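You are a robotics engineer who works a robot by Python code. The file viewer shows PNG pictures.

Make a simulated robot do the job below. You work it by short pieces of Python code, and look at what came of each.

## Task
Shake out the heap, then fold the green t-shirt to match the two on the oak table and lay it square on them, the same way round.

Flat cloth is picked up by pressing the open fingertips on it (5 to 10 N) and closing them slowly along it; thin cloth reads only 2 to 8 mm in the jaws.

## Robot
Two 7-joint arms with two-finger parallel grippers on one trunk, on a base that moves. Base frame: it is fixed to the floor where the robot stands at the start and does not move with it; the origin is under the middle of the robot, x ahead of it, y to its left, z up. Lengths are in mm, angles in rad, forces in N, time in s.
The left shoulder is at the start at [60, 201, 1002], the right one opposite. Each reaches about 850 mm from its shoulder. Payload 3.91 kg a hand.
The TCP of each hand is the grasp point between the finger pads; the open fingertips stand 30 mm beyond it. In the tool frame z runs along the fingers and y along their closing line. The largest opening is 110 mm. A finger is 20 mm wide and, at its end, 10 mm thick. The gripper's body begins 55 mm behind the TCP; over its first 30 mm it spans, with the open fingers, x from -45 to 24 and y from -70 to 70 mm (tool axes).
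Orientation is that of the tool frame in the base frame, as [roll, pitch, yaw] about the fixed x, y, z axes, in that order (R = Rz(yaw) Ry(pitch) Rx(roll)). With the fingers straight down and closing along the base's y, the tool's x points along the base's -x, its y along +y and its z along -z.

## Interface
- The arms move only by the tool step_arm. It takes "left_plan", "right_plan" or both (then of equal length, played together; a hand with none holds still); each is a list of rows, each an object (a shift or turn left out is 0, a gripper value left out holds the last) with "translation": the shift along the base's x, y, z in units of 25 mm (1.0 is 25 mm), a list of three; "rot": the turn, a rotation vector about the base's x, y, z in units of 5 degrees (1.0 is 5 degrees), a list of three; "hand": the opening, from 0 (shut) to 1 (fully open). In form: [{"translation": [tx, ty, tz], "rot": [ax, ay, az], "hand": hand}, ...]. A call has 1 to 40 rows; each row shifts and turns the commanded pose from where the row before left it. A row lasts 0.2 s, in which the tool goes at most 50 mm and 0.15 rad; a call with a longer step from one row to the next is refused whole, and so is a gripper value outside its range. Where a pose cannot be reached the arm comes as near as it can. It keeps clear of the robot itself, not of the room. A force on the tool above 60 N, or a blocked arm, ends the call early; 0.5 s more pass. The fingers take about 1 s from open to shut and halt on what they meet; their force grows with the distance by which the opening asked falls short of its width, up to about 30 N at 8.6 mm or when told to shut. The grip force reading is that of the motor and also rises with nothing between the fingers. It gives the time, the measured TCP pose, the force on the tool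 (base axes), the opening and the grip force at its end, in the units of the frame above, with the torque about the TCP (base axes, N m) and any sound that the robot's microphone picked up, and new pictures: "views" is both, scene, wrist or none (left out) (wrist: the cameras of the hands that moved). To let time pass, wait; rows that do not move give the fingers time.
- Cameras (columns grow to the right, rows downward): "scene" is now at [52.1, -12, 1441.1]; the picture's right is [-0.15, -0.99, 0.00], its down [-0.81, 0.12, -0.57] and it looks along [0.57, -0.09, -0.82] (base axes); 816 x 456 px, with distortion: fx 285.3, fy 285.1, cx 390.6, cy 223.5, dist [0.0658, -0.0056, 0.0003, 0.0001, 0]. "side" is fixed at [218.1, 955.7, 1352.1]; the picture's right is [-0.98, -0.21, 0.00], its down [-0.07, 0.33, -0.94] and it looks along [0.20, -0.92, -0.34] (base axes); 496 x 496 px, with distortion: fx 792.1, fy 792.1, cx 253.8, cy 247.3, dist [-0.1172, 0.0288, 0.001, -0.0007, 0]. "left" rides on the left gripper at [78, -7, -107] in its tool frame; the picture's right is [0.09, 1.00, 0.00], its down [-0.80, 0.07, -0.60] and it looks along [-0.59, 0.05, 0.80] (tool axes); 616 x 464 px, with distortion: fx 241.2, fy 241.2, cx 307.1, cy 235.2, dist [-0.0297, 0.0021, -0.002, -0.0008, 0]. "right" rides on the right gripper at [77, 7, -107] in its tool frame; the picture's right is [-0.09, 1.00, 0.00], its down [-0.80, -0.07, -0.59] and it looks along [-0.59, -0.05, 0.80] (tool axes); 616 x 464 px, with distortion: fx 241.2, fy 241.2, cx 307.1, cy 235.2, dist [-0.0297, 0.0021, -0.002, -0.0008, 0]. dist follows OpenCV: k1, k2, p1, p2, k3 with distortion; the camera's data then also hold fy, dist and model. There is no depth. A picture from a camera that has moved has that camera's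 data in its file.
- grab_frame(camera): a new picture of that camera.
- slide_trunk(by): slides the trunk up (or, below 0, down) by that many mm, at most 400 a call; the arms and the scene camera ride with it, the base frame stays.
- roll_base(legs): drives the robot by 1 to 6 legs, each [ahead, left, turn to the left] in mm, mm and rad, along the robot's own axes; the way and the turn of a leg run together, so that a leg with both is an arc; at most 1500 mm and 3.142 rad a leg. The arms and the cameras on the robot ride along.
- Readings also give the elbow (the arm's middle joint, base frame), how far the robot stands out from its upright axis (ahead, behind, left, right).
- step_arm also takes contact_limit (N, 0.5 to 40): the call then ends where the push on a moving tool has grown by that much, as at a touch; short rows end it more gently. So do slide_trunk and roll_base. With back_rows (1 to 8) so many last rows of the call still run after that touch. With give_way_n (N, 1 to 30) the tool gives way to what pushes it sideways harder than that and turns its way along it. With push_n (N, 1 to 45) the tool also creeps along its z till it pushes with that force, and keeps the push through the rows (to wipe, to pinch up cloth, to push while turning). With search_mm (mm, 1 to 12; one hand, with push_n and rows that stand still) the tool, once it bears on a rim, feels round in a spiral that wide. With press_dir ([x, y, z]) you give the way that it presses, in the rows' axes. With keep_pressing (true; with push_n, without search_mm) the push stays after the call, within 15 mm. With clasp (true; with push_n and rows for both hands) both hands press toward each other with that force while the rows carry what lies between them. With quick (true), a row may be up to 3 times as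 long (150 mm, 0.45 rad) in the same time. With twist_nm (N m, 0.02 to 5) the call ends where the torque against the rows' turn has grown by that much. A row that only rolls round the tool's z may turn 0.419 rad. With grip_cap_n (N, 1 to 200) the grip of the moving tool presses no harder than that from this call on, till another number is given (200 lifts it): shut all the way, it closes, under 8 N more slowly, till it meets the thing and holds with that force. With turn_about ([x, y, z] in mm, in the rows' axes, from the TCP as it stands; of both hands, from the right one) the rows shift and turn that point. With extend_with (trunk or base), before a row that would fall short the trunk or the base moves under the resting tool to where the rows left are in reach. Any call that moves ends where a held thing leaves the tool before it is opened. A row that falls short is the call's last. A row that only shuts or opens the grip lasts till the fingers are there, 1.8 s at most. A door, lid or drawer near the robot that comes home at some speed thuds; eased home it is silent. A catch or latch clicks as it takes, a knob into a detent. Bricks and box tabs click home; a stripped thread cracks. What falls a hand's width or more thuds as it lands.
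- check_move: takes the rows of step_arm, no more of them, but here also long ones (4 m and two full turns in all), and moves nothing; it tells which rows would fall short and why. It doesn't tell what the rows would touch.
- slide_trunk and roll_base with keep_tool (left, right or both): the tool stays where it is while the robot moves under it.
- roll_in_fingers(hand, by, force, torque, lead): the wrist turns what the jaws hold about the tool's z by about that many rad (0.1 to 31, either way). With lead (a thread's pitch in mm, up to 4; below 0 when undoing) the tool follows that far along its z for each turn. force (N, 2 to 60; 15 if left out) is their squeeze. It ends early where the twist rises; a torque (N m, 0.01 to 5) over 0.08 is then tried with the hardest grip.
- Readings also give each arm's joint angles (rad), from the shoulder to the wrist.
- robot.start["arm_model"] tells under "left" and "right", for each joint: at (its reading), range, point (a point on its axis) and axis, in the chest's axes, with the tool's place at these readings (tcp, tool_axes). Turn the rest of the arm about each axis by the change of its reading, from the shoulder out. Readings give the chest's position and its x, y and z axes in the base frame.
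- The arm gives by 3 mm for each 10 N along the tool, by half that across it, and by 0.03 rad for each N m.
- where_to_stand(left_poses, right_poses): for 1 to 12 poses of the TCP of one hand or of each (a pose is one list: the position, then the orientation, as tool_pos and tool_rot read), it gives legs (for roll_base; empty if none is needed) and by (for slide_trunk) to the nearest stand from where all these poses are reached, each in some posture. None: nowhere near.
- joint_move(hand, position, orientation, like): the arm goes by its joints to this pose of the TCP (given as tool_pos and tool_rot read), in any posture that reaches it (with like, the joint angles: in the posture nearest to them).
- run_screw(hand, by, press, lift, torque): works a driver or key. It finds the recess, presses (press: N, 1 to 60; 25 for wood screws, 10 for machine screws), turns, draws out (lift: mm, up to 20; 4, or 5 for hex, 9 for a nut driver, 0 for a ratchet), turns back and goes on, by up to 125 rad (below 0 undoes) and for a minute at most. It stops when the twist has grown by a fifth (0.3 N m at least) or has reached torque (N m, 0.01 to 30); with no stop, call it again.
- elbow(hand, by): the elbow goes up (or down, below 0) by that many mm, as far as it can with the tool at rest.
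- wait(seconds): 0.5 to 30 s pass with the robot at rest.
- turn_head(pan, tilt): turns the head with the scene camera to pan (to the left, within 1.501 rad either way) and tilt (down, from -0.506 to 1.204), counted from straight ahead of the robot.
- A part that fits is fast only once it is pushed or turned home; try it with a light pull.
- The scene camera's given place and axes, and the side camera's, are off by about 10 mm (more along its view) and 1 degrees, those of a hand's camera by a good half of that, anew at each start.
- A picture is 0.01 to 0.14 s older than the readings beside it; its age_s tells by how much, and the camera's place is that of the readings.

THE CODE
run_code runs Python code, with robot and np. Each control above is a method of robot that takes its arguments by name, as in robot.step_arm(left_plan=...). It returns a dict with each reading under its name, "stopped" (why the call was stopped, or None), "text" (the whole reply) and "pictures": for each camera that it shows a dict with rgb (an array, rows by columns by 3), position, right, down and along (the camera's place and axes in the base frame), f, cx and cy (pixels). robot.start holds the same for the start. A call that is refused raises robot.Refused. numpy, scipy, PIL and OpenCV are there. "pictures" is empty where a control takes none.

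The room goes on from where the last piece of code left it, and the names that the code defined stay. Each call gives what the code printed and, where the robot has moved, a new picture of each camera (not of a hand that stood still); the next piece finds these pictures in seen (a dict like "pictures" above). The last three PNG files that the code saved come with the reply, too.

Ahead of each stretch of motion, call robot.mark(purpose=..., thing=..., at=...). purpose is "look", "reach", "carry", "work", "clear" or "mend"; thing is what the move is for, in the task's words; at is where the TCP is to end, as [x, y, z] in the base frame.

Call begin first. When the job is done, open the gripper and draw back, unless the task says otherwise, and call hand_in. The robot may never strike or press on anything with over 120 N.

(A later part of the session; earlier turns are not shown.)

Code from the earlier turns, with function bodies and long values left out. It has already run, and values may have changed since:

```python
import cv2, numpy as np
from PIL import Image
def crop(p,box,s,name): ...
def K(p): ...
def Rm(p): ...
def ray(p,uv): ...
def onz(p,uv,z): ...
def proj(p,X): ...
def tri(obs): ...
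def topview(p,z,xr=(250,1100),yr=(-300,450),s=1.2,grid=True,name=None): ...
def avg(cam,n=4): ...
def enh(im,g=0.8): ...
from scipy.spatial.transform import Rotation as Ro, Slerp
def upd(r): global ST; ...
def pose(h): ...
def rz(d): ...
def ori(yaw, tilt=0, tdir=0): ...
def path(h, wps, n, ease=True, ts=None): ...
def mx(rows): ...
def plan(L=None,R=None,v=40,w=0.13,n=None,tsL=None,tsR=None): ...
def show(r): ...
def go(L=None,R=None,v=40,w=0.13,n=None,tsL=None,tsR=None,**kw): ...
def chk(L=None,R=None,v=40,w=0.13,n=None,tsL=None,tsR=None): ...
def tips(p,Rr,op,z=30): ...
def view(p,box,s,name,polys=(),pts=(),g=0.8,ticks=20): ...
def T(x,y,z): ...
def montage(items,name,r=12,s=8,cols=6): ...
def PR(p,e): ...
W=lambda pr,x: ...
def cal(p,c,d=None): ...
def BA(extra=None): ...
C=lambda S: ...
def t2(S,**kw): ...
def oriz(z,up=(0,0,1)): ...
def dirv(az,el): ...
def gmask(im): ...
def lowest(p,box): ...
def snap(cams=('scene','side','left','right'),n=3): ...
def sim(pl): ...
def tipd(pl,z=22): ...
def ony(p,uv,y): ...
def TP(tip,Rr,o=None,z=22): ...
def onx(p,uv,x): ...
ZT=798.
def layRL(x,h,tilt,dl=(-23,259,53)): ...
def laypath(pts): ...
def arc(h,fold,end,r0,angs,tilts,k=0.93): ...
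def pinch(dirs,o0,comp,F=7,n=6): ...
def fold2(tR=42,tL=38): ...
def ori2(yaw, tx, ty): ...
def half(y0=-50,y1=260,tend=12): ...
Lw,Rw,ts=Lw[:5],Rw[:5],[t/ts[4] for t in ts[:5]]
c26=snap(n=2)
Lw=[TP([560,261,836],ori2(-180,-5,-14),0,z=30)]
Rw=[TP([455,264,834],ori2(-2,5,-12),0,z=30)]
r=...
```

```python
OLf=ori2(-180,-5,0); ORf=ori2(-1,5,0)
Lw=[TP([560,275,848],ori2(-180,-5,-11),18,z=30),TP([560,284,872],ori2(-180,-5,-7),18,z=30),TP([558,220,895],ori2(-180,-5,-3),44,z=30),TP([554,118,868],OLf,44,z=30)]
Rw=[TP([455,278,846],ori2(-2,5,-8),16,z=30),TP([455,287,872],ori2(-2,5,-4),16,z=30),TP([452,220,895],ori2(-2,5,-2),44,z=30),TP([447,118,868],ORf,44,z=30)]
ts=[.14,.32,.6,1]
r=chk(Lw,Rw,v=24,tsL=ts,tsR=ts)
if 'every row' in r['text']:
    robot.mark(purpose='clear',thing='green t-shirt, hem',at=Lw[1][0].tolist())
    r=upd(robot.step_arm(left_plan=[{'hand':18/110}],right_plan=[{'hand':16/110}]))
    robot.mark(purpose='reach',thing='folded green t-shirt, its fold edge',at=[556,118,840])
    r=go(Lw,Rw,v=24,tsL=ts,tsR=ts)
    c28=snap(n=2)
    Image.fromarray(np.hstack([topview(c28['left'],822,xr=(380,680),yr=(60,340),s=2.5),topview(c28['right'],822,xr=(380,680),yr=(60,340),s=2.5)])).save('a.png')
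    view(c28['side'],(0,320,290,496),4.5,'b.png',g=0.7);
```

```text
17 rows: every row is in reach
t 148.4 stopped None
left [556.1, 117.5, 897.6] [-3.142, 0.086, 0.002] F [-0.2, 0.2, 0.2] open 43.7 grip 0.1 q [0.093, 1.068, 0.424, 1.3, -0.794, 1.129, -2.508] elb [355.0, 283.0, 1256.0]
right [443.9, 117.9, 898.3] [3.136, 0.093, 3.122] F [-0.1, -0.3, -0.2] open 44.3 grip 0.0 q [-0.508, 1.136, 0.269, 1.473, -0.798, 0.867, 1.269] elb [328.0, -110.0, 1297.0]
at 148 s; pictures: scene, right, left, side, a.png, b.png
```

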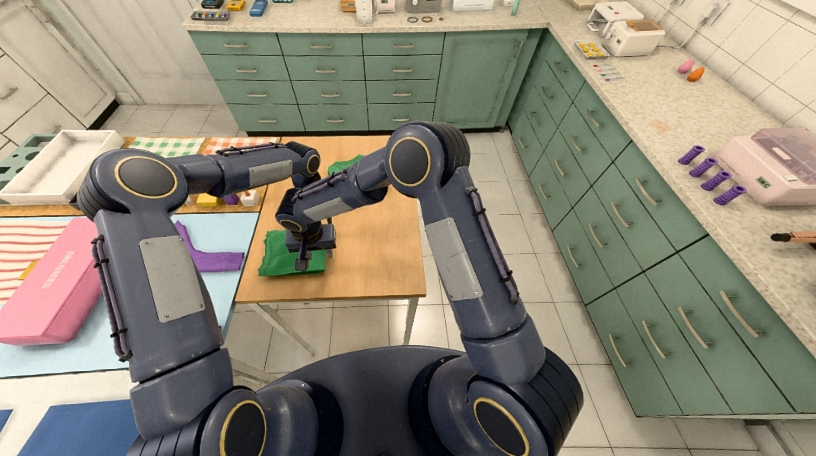

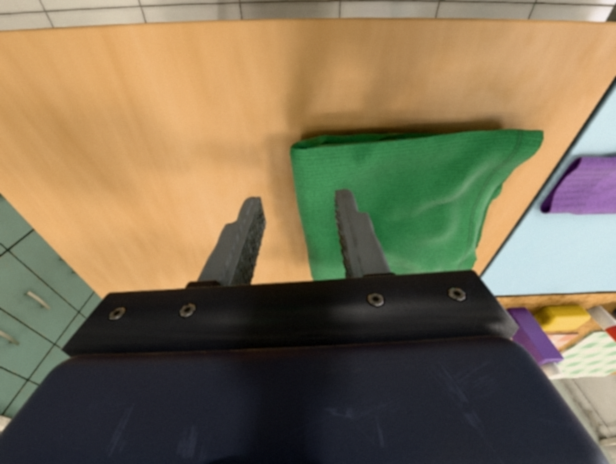

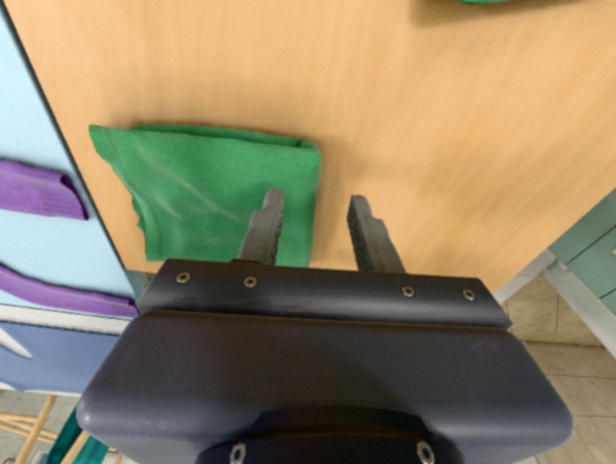

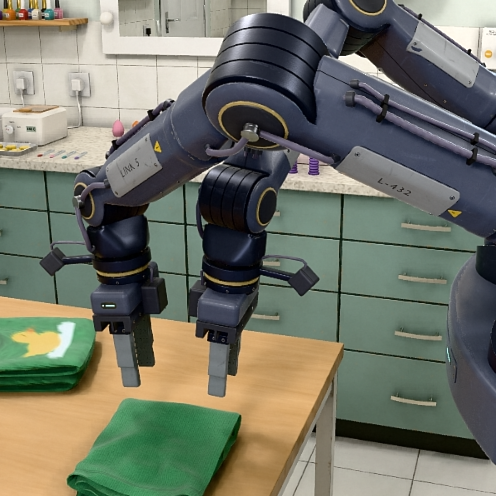

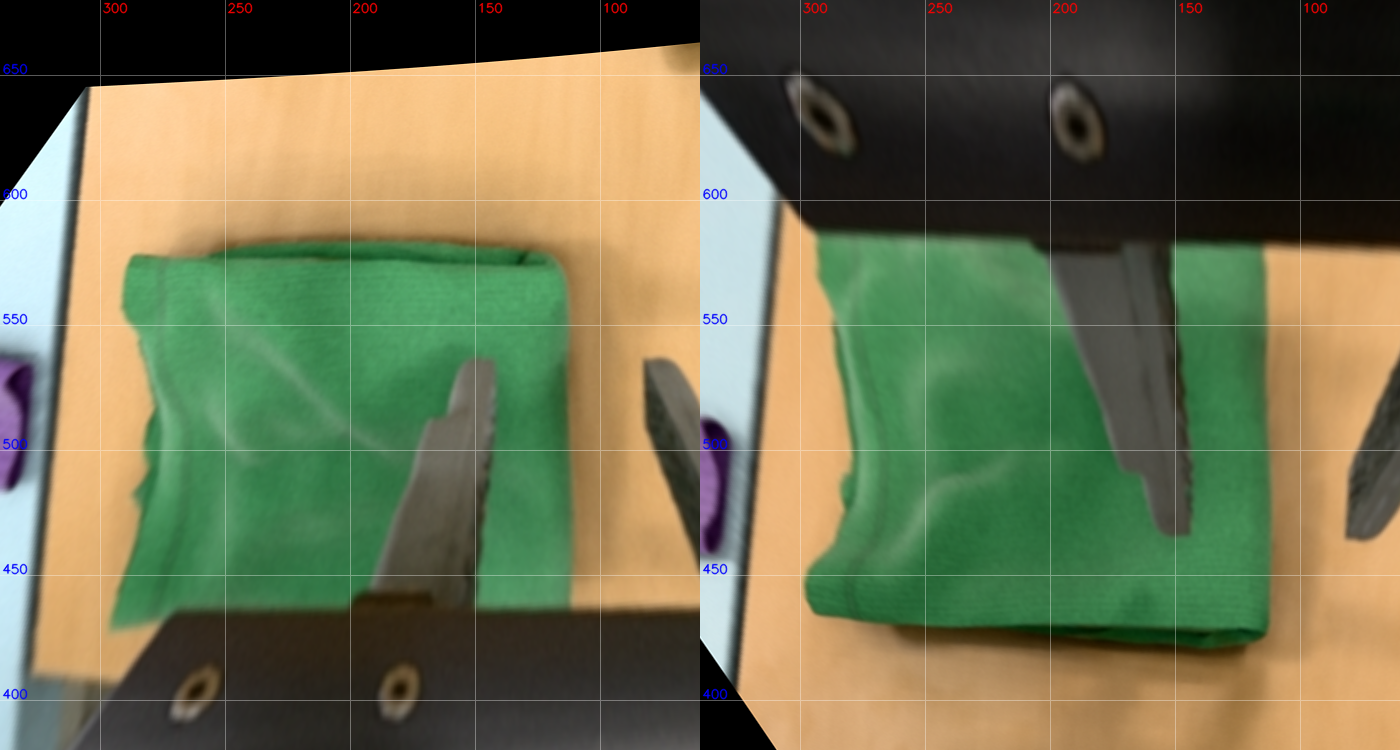

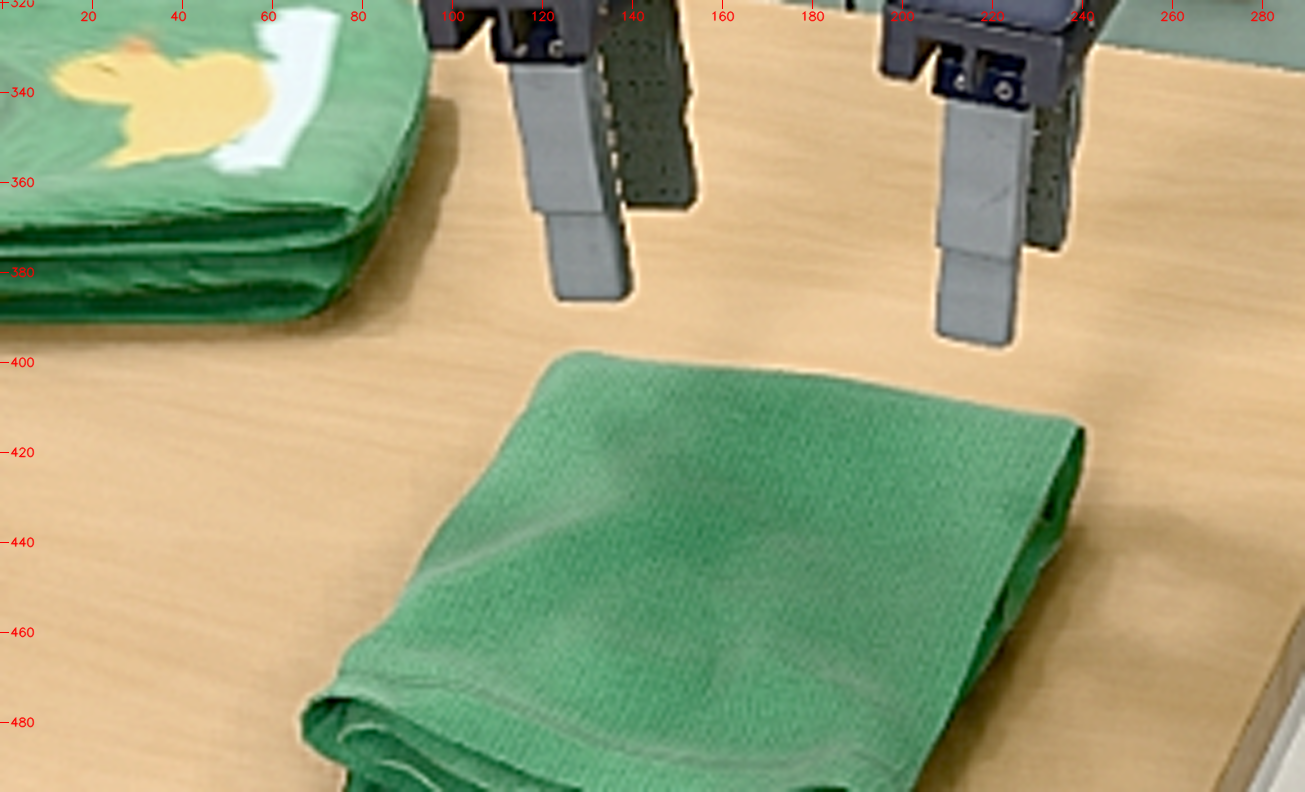

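```python
HW=53.
def pair(mid,phi,tilt,o=0,dz=0):
    e=np.array([np.cos(np.radians(phi)),np.sin(np.radians(phi)),0]);Rt=rz(phi)*Ro.from_euler('x',-tilt,degrees=True)
    mid=np.array(mid,float)
    return TP(mid+HW*e,Rt*ori2(-180,-5,0),o,z=30),TP(mid-HW*e,Rt*ori2(0,5,0),o,z=30)
def pairs(lst):
    P_=[pair(*x) for x in lst];return [p[0] for p in P_],[p[1] for p in P_]
A=np.array([np.cos(np.radians(13.5)),np.sin(np.radians(13.5)),0]);N=np.array([680,-17,0.])
def sp(s,z): return N+s*A+[0,0,z]
trip=[([503,150,900],0,0),([510,160,1000],4,2),([560,135,1030],35,15),([680,80,1035],70,38),(sp(170,1025),102.5,65)]
lay=[(sp(165,985),102.5,66),(sp(100,920),102.5,64),(sp(26,853),102.5,62)]
Lw,Rw=pairs(trip);ts=[.12,.28,.5,.74,1]
chk(Lw,Rw,v=45,w=.14,tsL=ts,tsR=ts)
Lw,Rw=pairs(trip+lay);ts=[.08,.2,.36,.54,.74,.8,.9,1]
chk(Lw,Rw,n=40,tsL=ts,tsR=ts);
```

```text
25 rows: every row is in reach
40 rows: every row is in reach
at 148 s; pictures: scene, side
```

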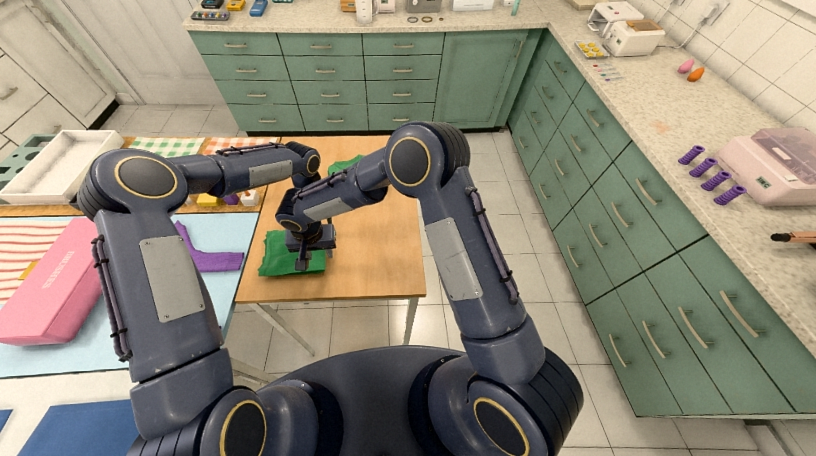

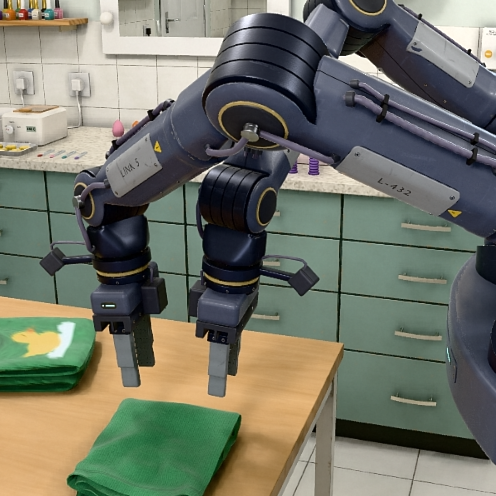

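```python
a,b=pair([501,118,817],0,0,44)
robot.mark(purpose='reach',thing='folded green t-shirt, its fold edge',at=[556,118,838])
r=go([a],[b],v=14)
rows=[{'hand':44/110}]*4
r=upd(robot.step_arm(left_plan=rows,right_plan=rows,push_n=8,keep_pressing=True)); show(r)
print(W(pose('left'),[0,0,30]),W(pose('right'),[0,0,30]))
c29=snap(n=1)
a=view(c29['left'],(200,100,420,270),3.5,None,g=0.7);b=view(c29['right'],(200,100,420,270),3.5,None,g=0.7)
Image.fromarray(np.hstack([a,b])).save('a.png')
view(c29['side'],(0,320,290,496),4.5,'b.png',g=0.7);
```

```text
t 150.1 stopped None
left [556.0, 118.3, 847.7] [3.142, 0.087, -0.005] F [0.3, -0.1, 0.9] open 43.7 grip 0.0 q [0.106, 1.161, 0.387, 1.281, -0.833, 1.051, -2.508] elb [368.0, 279.0, 1227.0]
right [445.4, 118.1, 846.6] [3.138, 0.082, 3.14] F [-0.3, 0.0, 0.6] open 44.3 grip 0.0 q [-0.499, 1.246, 0.225, 1.442, -0.827, 0.784, 1.265] elb [341.0, -94.0, 1266.0]
t 151.4 stopped None
left [556.0, 118.2, 841.7] [-3.14, 0.087, -0.007] F [-0.5, -0.3, 2.7] open 43.7 grip 0.0 q [0.106, 1.173, 0.382, 1.276, -0.838, 1.042, -2.508] elb [370.0, 278.0, 1223.0]
right [446.0, 118.0, 839.6] [3.135, 0.082, 3.14] F [-0.9, 0.4, 4.1] open 44.4 grip 0.3 q [-0.497, 1.26, 0.218, 1.436, -0.831, 0.77, 1.265] elb [343.0, -93.0, 1261.0]
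[553.39369289 118.26602521 811.81350131] [448.45750256 118.19386447 809.70145325]
at 153 s; pictures: scene, right, left, side, a.png, b.png
```

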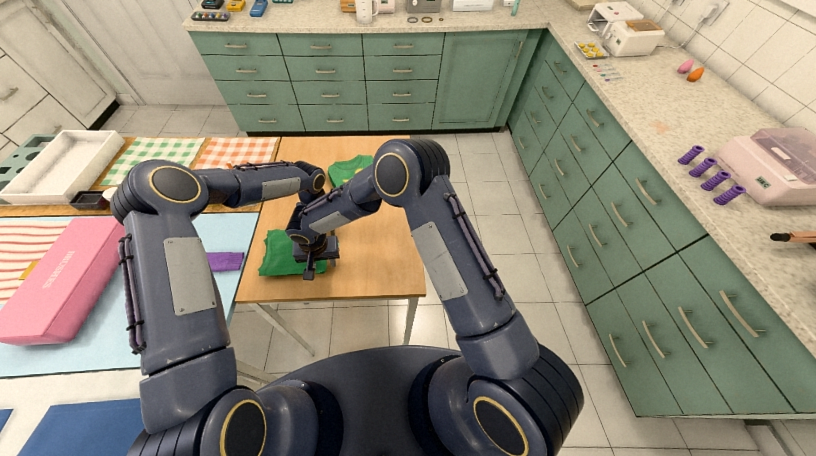

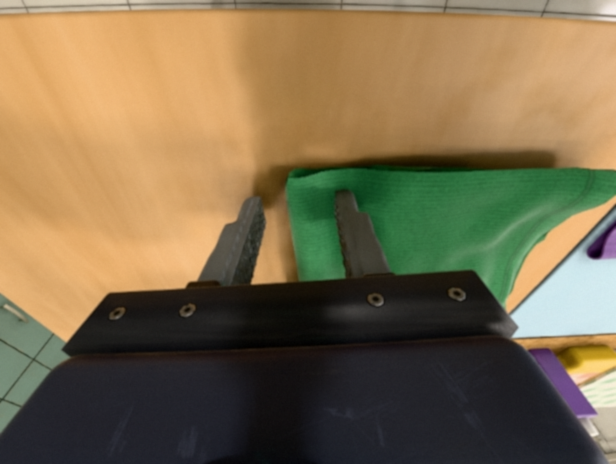

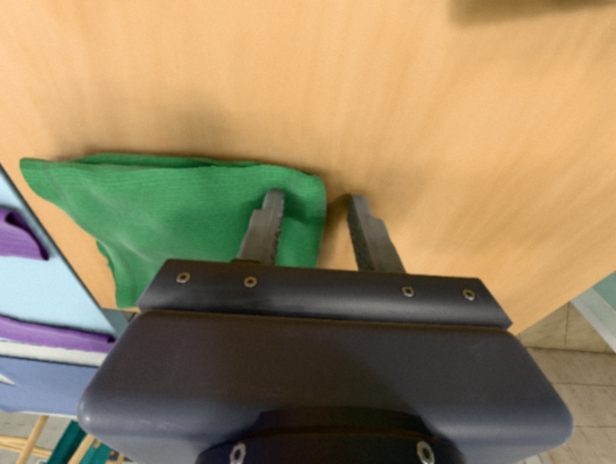

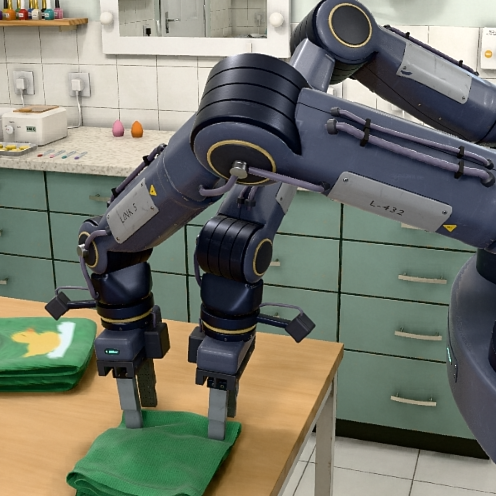

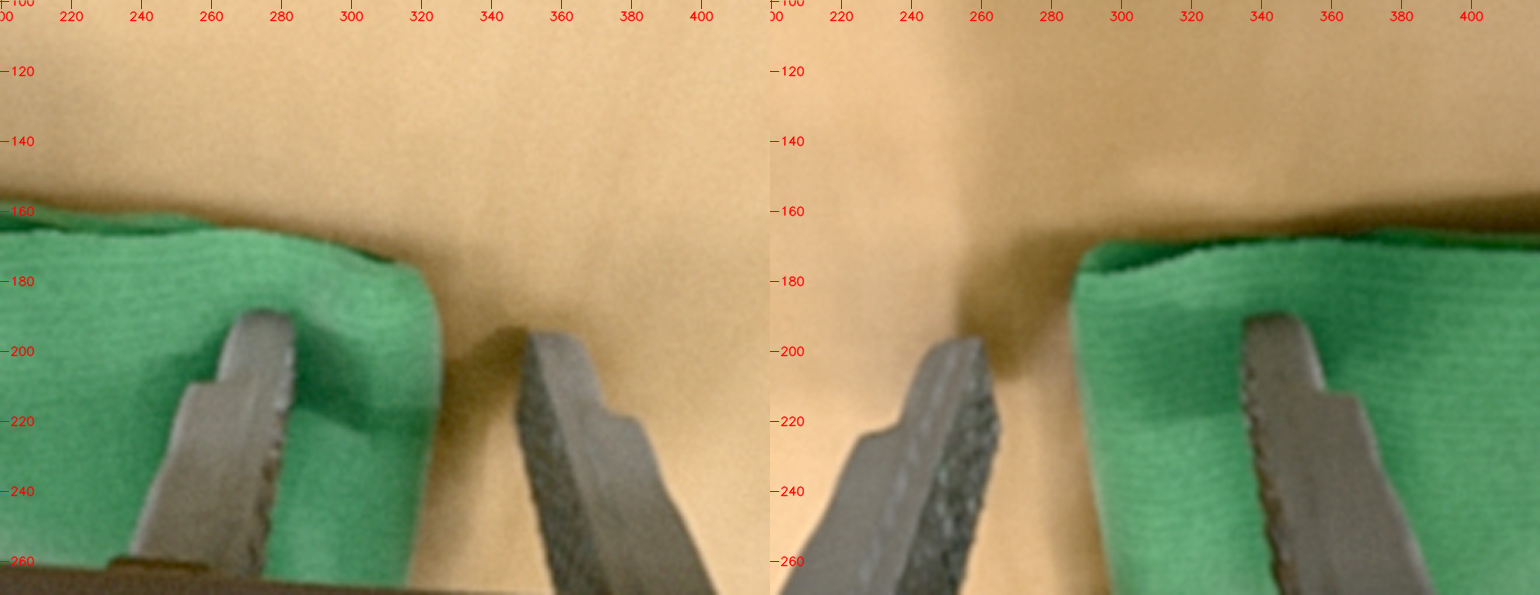

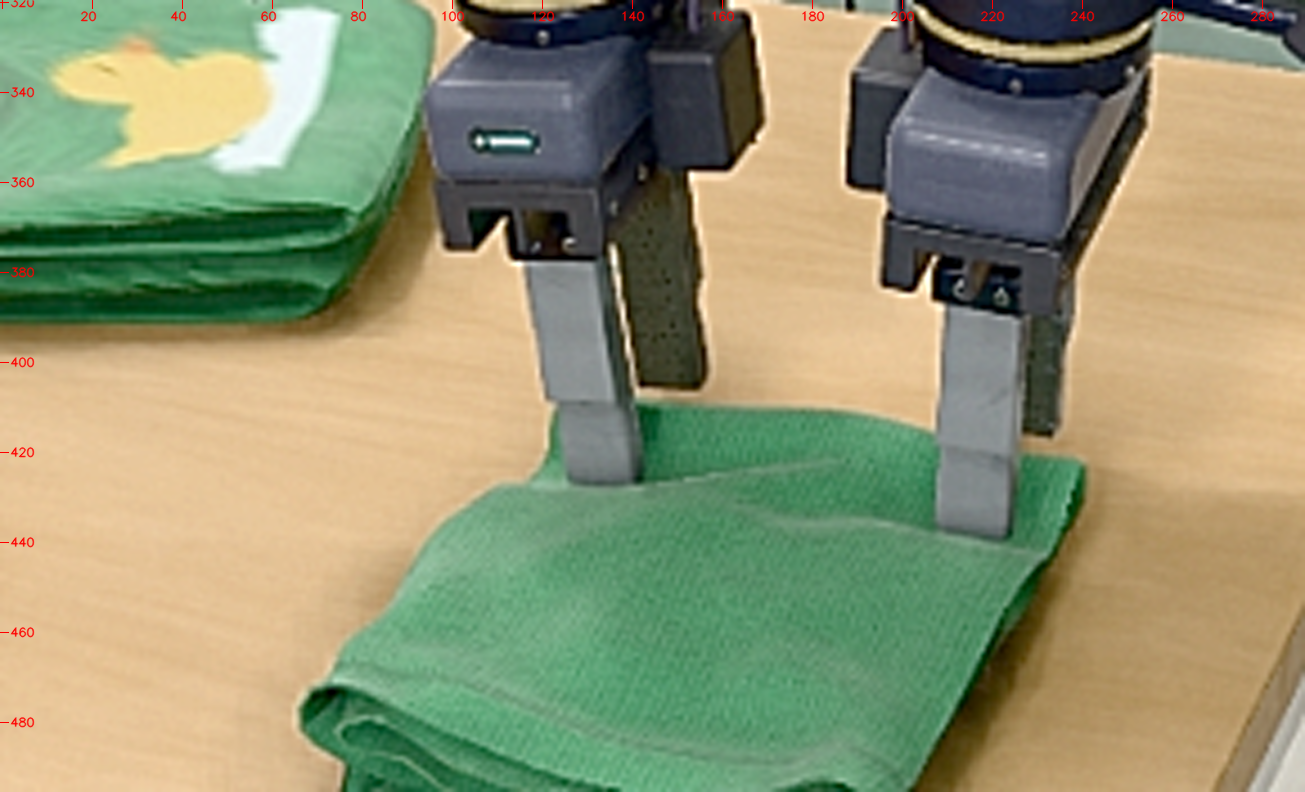

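```python
n=7;os_=np.linspace(44,0,n+1)[1:]
rows=[{'hand':44/110}]*3+[{'hand':float(o)/110,'translation':[0,(16/6/25 if i<6 else 0),0]} for i,o in enumerate(os_)]+[{'hand':0}]*2
r=upd(robot.step_arm(left_plan=rows,right_plan=rows,push_n=8)); show(r)
print(W(pose('left'),[0,0,30]),W(pose('right'),[0,0,30]))
c29=snap(n=1)
a=view(c29['left'],(200,100,420,270),3.5,None,g=0.7);b=view(c29['right'],(200,100,420,270),3.5,None,g=0.7)
Image.fromarray(np.hstack([a,b])).save('a.png')
view(c29['side'],(0,320,290,496),4.5,'b.png',g=0.7);
```

```text
t 161.0 stopped None
left [556.0, 132.8, 840.3] [-3.14, 0.084, -0.007] F [0.1, -1.6, 7.5] open 7.5 grip 27.7 q [0.134, 1.161, 0.379, 1.288, -0.841, 1.03, -2.531] elb [367.0, 287.0, 1224.0]
right [446.8, 133.2, 838.8] [-3.138, 0.086, -3.14] F [0.6, -2.4, 8.2] open 8.2 grip 5.8 q [-0.527, 1.293, 0.222, 1.379, -0.819, 0.803, 1.264] elb [341.0, -80.0, 1255.0]
[553.48336179 132.86539751 810.40581569] [449.37697265 133.09632472 808.91106453]
at 161 s; pictures: scene, right, left, side, a.png, b.png
```

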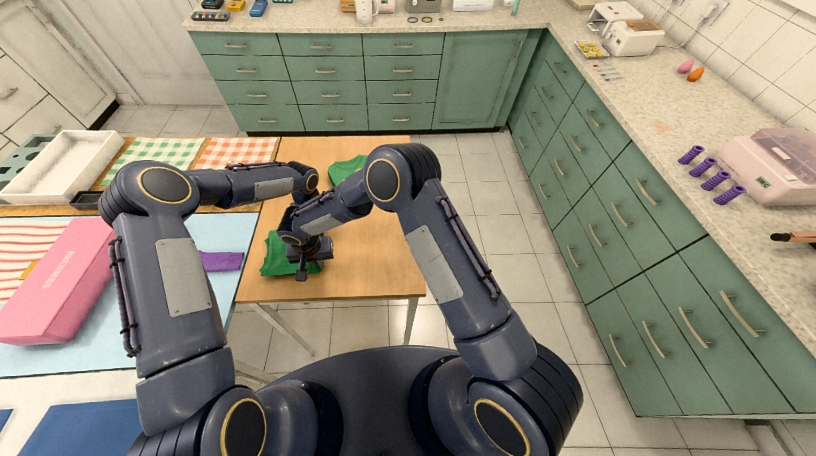

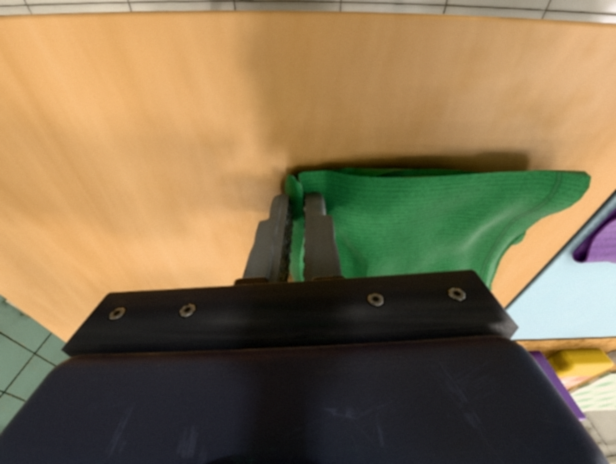

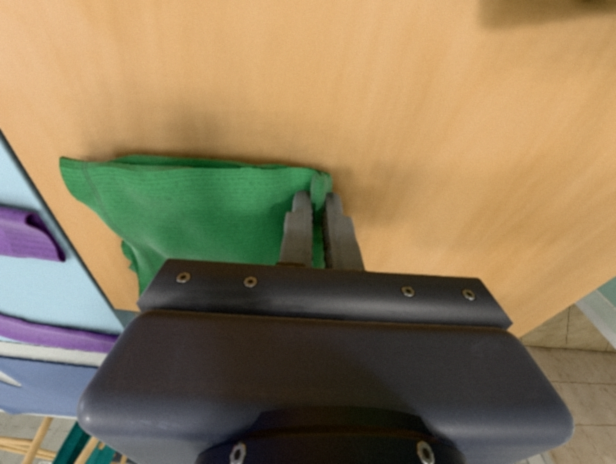

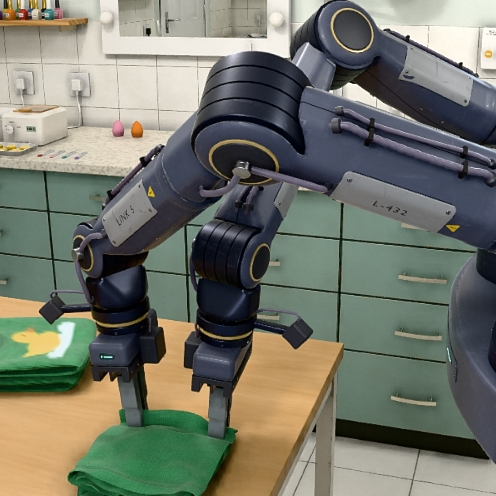

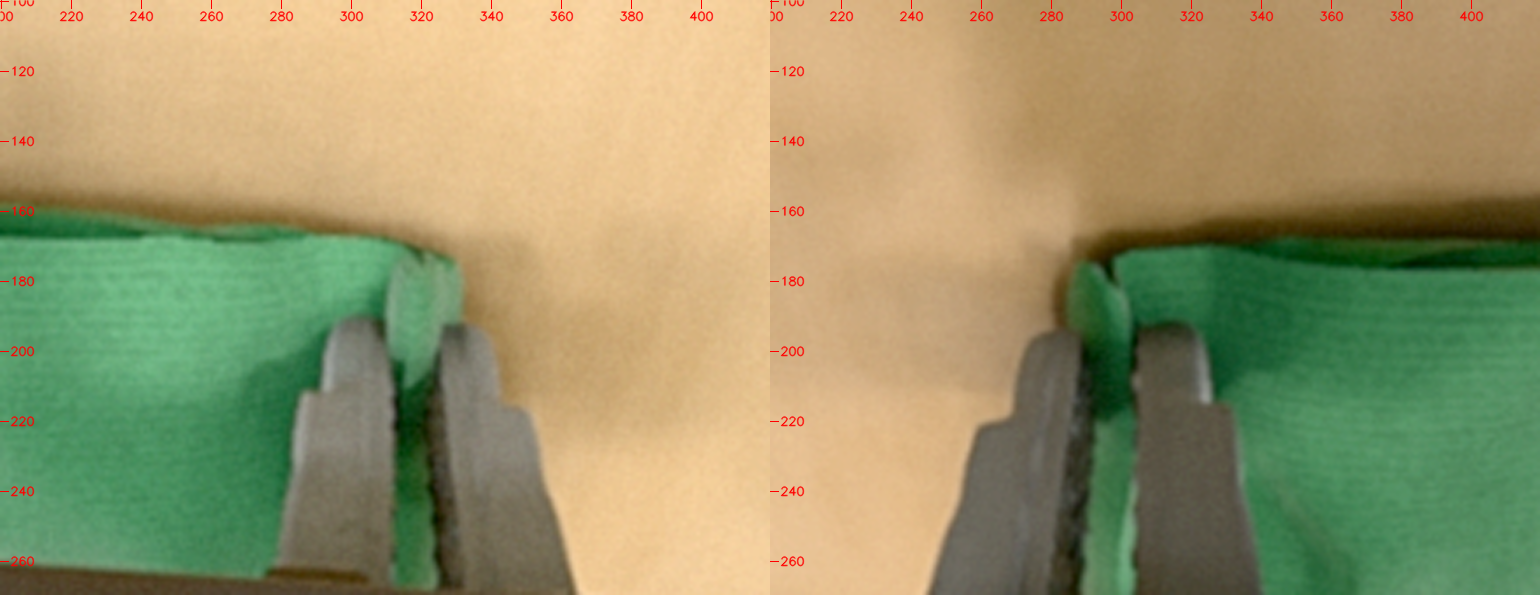

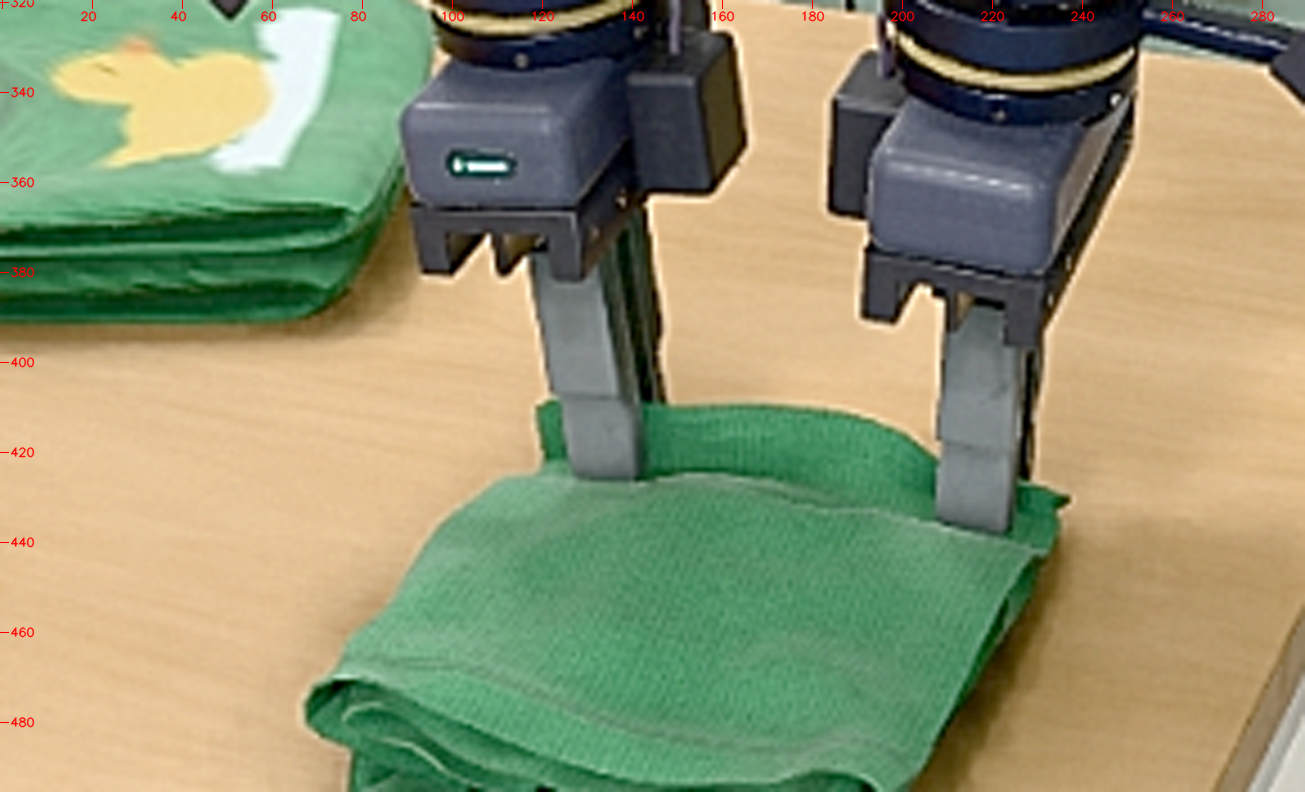

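```python
robot.mark(purpose='carry',thing='folded green t-shirt, onto the stack',at=(sp(26,853)-[26,6,-14]).tolist())
a,b=pair([502,146,880],0,0)
r=go([a],[b],v=18)
c30=snap(n=1)
a=view(c30['left'],(160,80,420,270),3,None,g=0.7);b=view(c30['right'],(200,80,460,270),3,None,g=0.7)
Image.fromarray(np.hstack([a,b])).save('a.png')
view(c30['side'],(0,300,290,496),4.5,'b.png',g=0.7);
```

```text
t 162.9 stopped None
left [557.2, 147.1, 906.0] [-3.14, 0.087, 0.002] F [-0.4, 0.1, 0.1] open 7.2 grip 26.3 q [0.14, 1.025, 0.421, 1.312, -0.782, 1.138, -2.567] elb [346.0, 299.0, 1263.0]
right [446.0, 147.4, 907.1] [3.138, 0.084, -3.14] F [0.5, -0.3, -0.2] open 7.4 grip 2.7 q [-0.559, 1.178, 0.274, 1.365, -0.744, 0.93, 1.218] elb [325.0, -90.0, 1290.0]
at 163 s; pictures: scene, right, left, side, a.png, b.png
```

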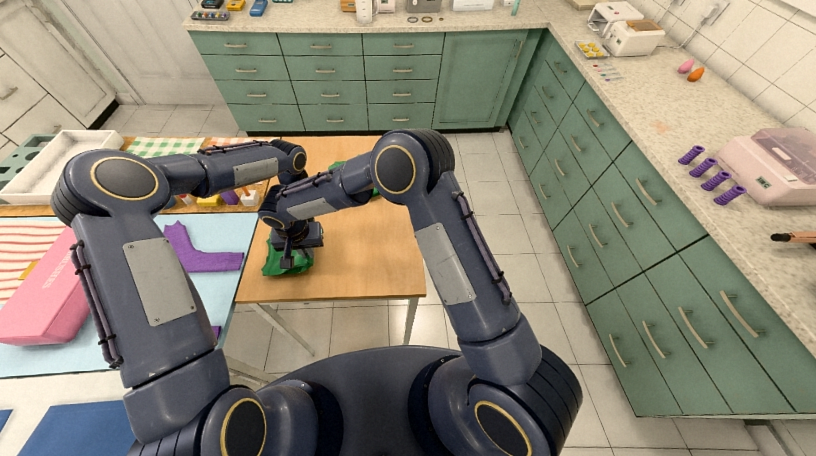

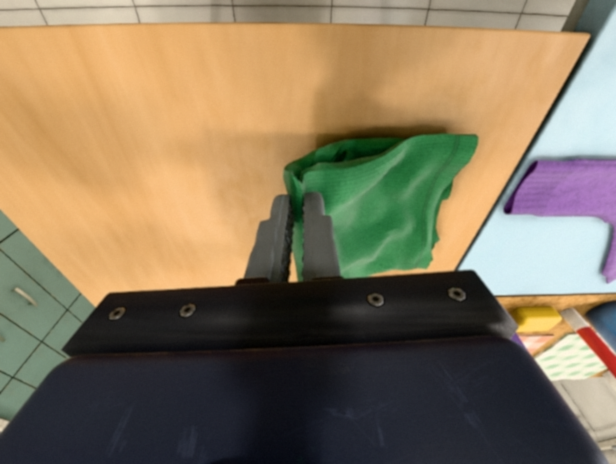

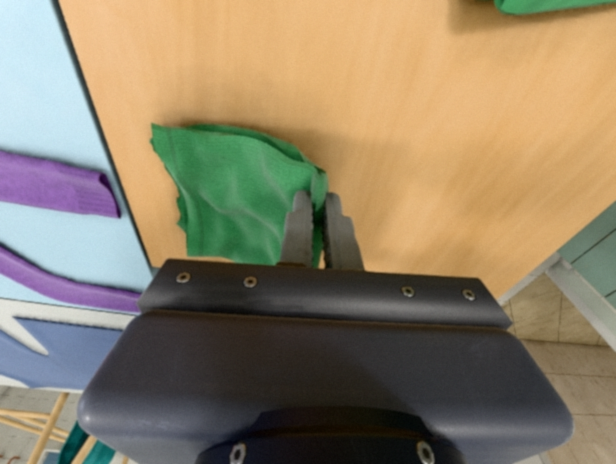

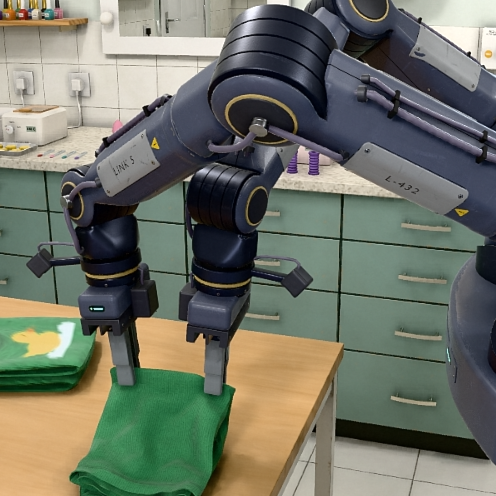

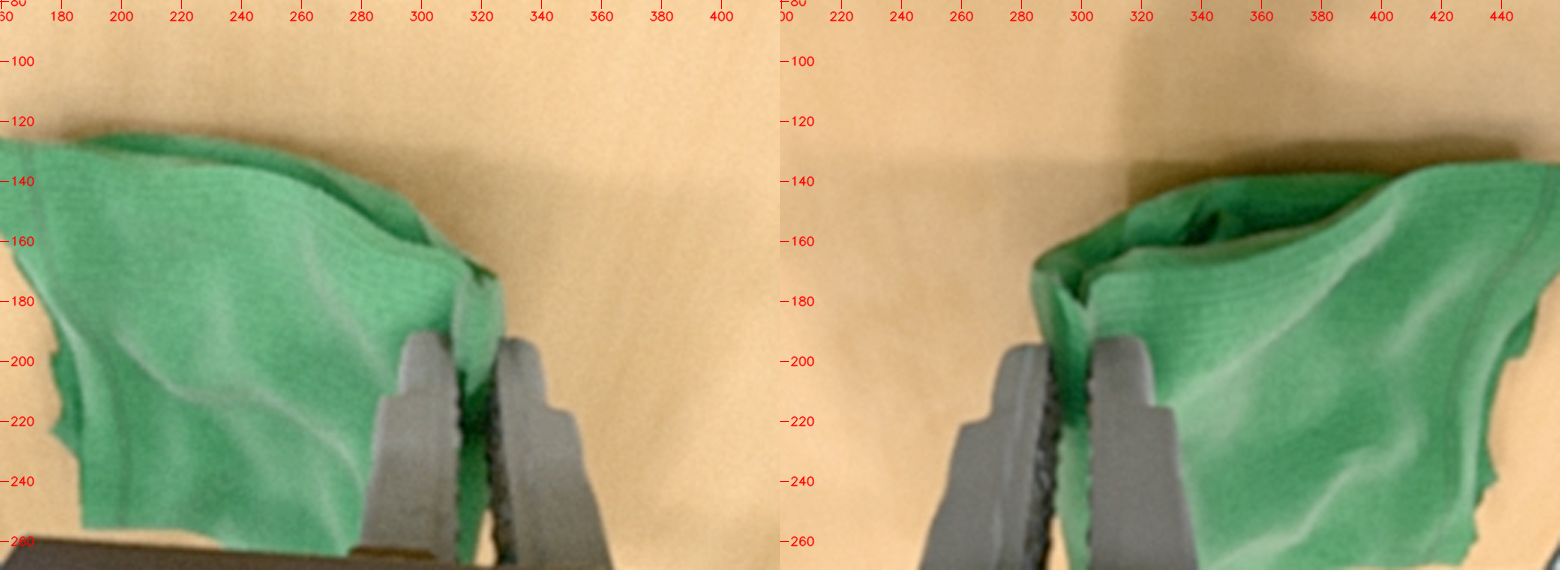

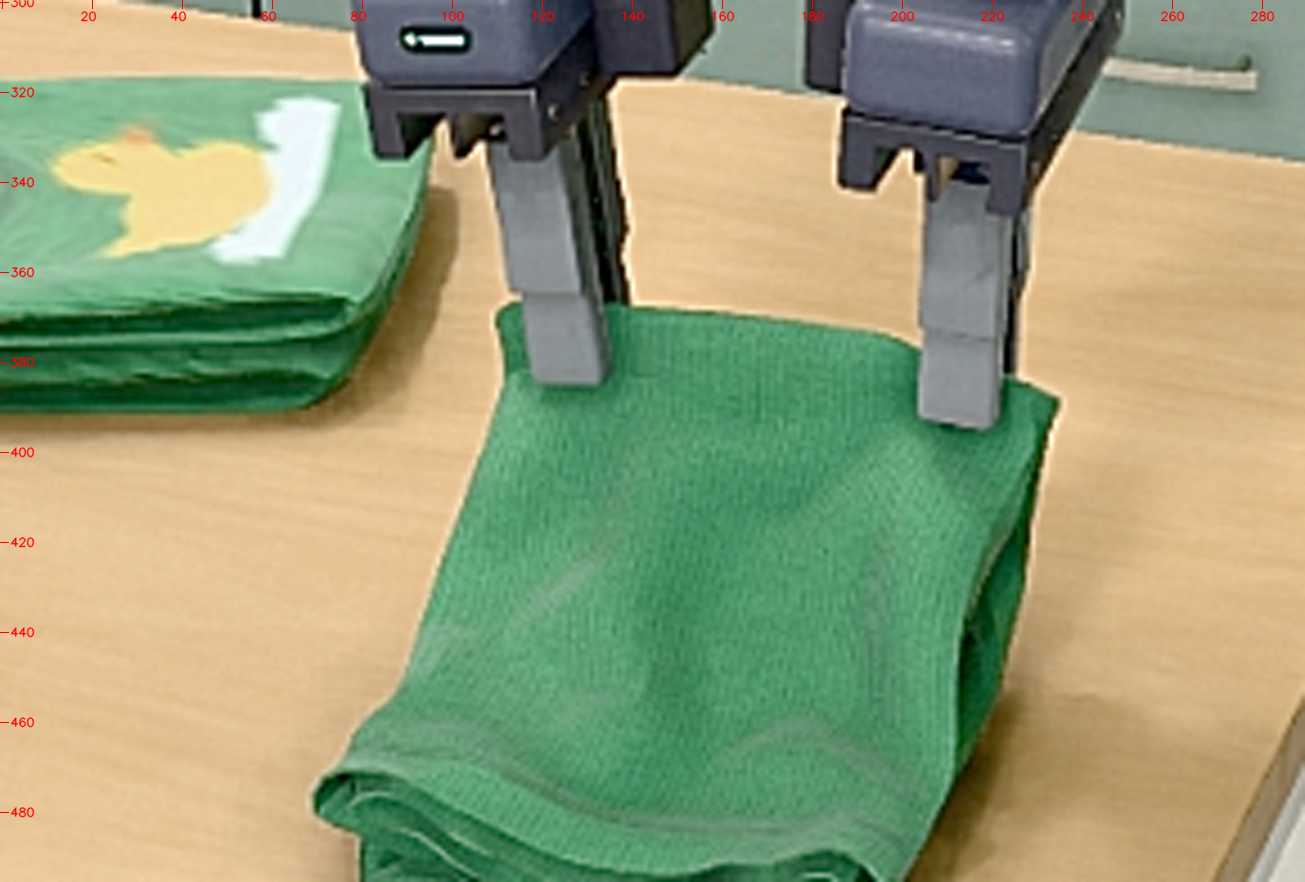

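```python
r=upd(robot.step_arm(right_plan=[{'hand':0},{'hand':0},{'hand':0}],grip_cap_n=25)); show(r); print(r['text'][-300:])
```

```text
t 163.8 stopped None
left [557.0, 147.2, 906.2] [-3.14, 0.087, 0.002] F [-0.6, -0.2, 0.0] open 7.2 grip 26.4 q [0.14, 1.025, 0.421, 1.314, -0.782, 1.138, -2.567] elb [346.0, 300.0, 1263.0]
right [445.7, 147.4, 906.4] [3.14, 0.082, -3.138] F [0.1, -0.2, -0.2] open 5.2 grip 30.5 q [-0.559, 1.18, 0.274, 1.365, -0.742, 0.932, 1.218] elb [325.0, -90.0, 1290.0]
e tool's z of: [2.793, -2.967]
trunk travel left (down, up): [-556.0, 34.0]
robot x, y, heading: [-1.5, -0.0, 0.001]
stands out: [670.0, 290.0, 380.0, 300.0]
chest position: [2.9, 1.0, 1111.6]
chest axes: [[1.0, 0.0, -0.0026], [0.0, 1.0, -0.0009], [0.0026, 0.0009, 1.0]]
head pan, tilt: [-0.15, 0.96]
at 164 s; pictures: scene, side
```

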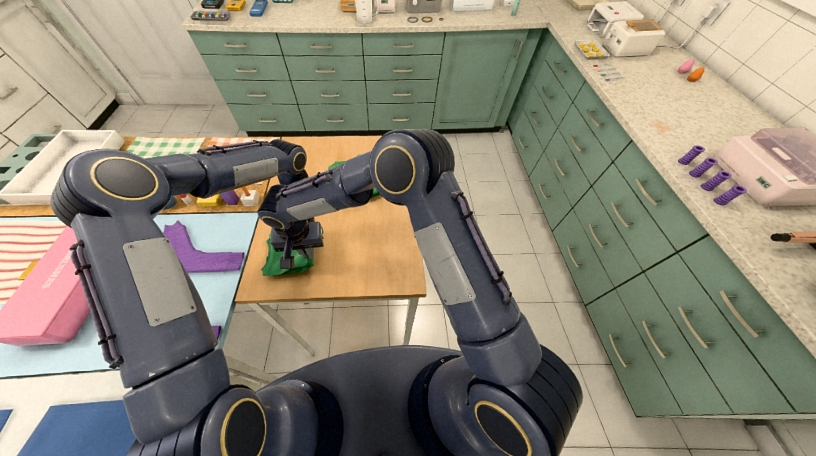

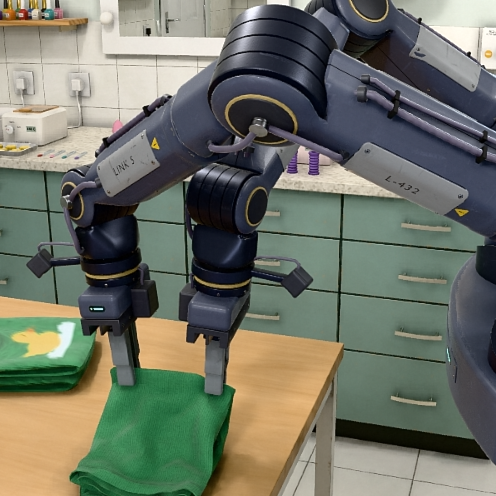

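```python
trip=[([506,170,960],0,0),([515,170,1015],8,3),([565,140,1035],38,16),([680,85,1040],72,38),(sp(160,1030),102.5,62)]
Lw,Rw=pairs(trip);ts=[.12,.24,.47,.73,1]
r=chk(Lw,Rw,v=30,w=.11,tsL=ts,tsR=ts)
if 'every row' in r['text']:
    r=go(Lw,Rw,v=30,w=.11,tsL=ts,tsR=ts)
    robot.wait(seconds=0.5)
    c31=snap(n=2)
    a=view(c31['left'],(60,60,420,290),2.2,None,g=0.7);b=view(c31['right'],(200,60,560,290),2.2,None,g=0.7)
    Image.fromarray(np.hstack([a,b])).save('a.png')
    view(c31['scene'],(270,70,440,220),6,'b.png',g=0.7);
```

```text
29 rows: every row is in reach
t 172.1 stopped None
left [797.6, 70.3, 1044.1] [2.061, 0.044, 1.709] F [-0.1, -0.5, -0.2] open 6.7 grip 25.3 q [-0.606, 1.286, -0.827, 0.97, -0.483, 0.161, -0.482] elb [327.0, 60.0, 1264.0]
right [822.2, -38.7, 1044.0] [-2.061, 0.042, -1.271] F [-0.4, 0.6, -0.5] open 4.6 grip 28.5 q [-0.01, 1.234, 0.478, 0.812, -1.349, 0.288, -0.939] elb [379.0, -237.0, 1218.0]
at 173 s; pictures: scene, right, left, side, a.png, b.png
```

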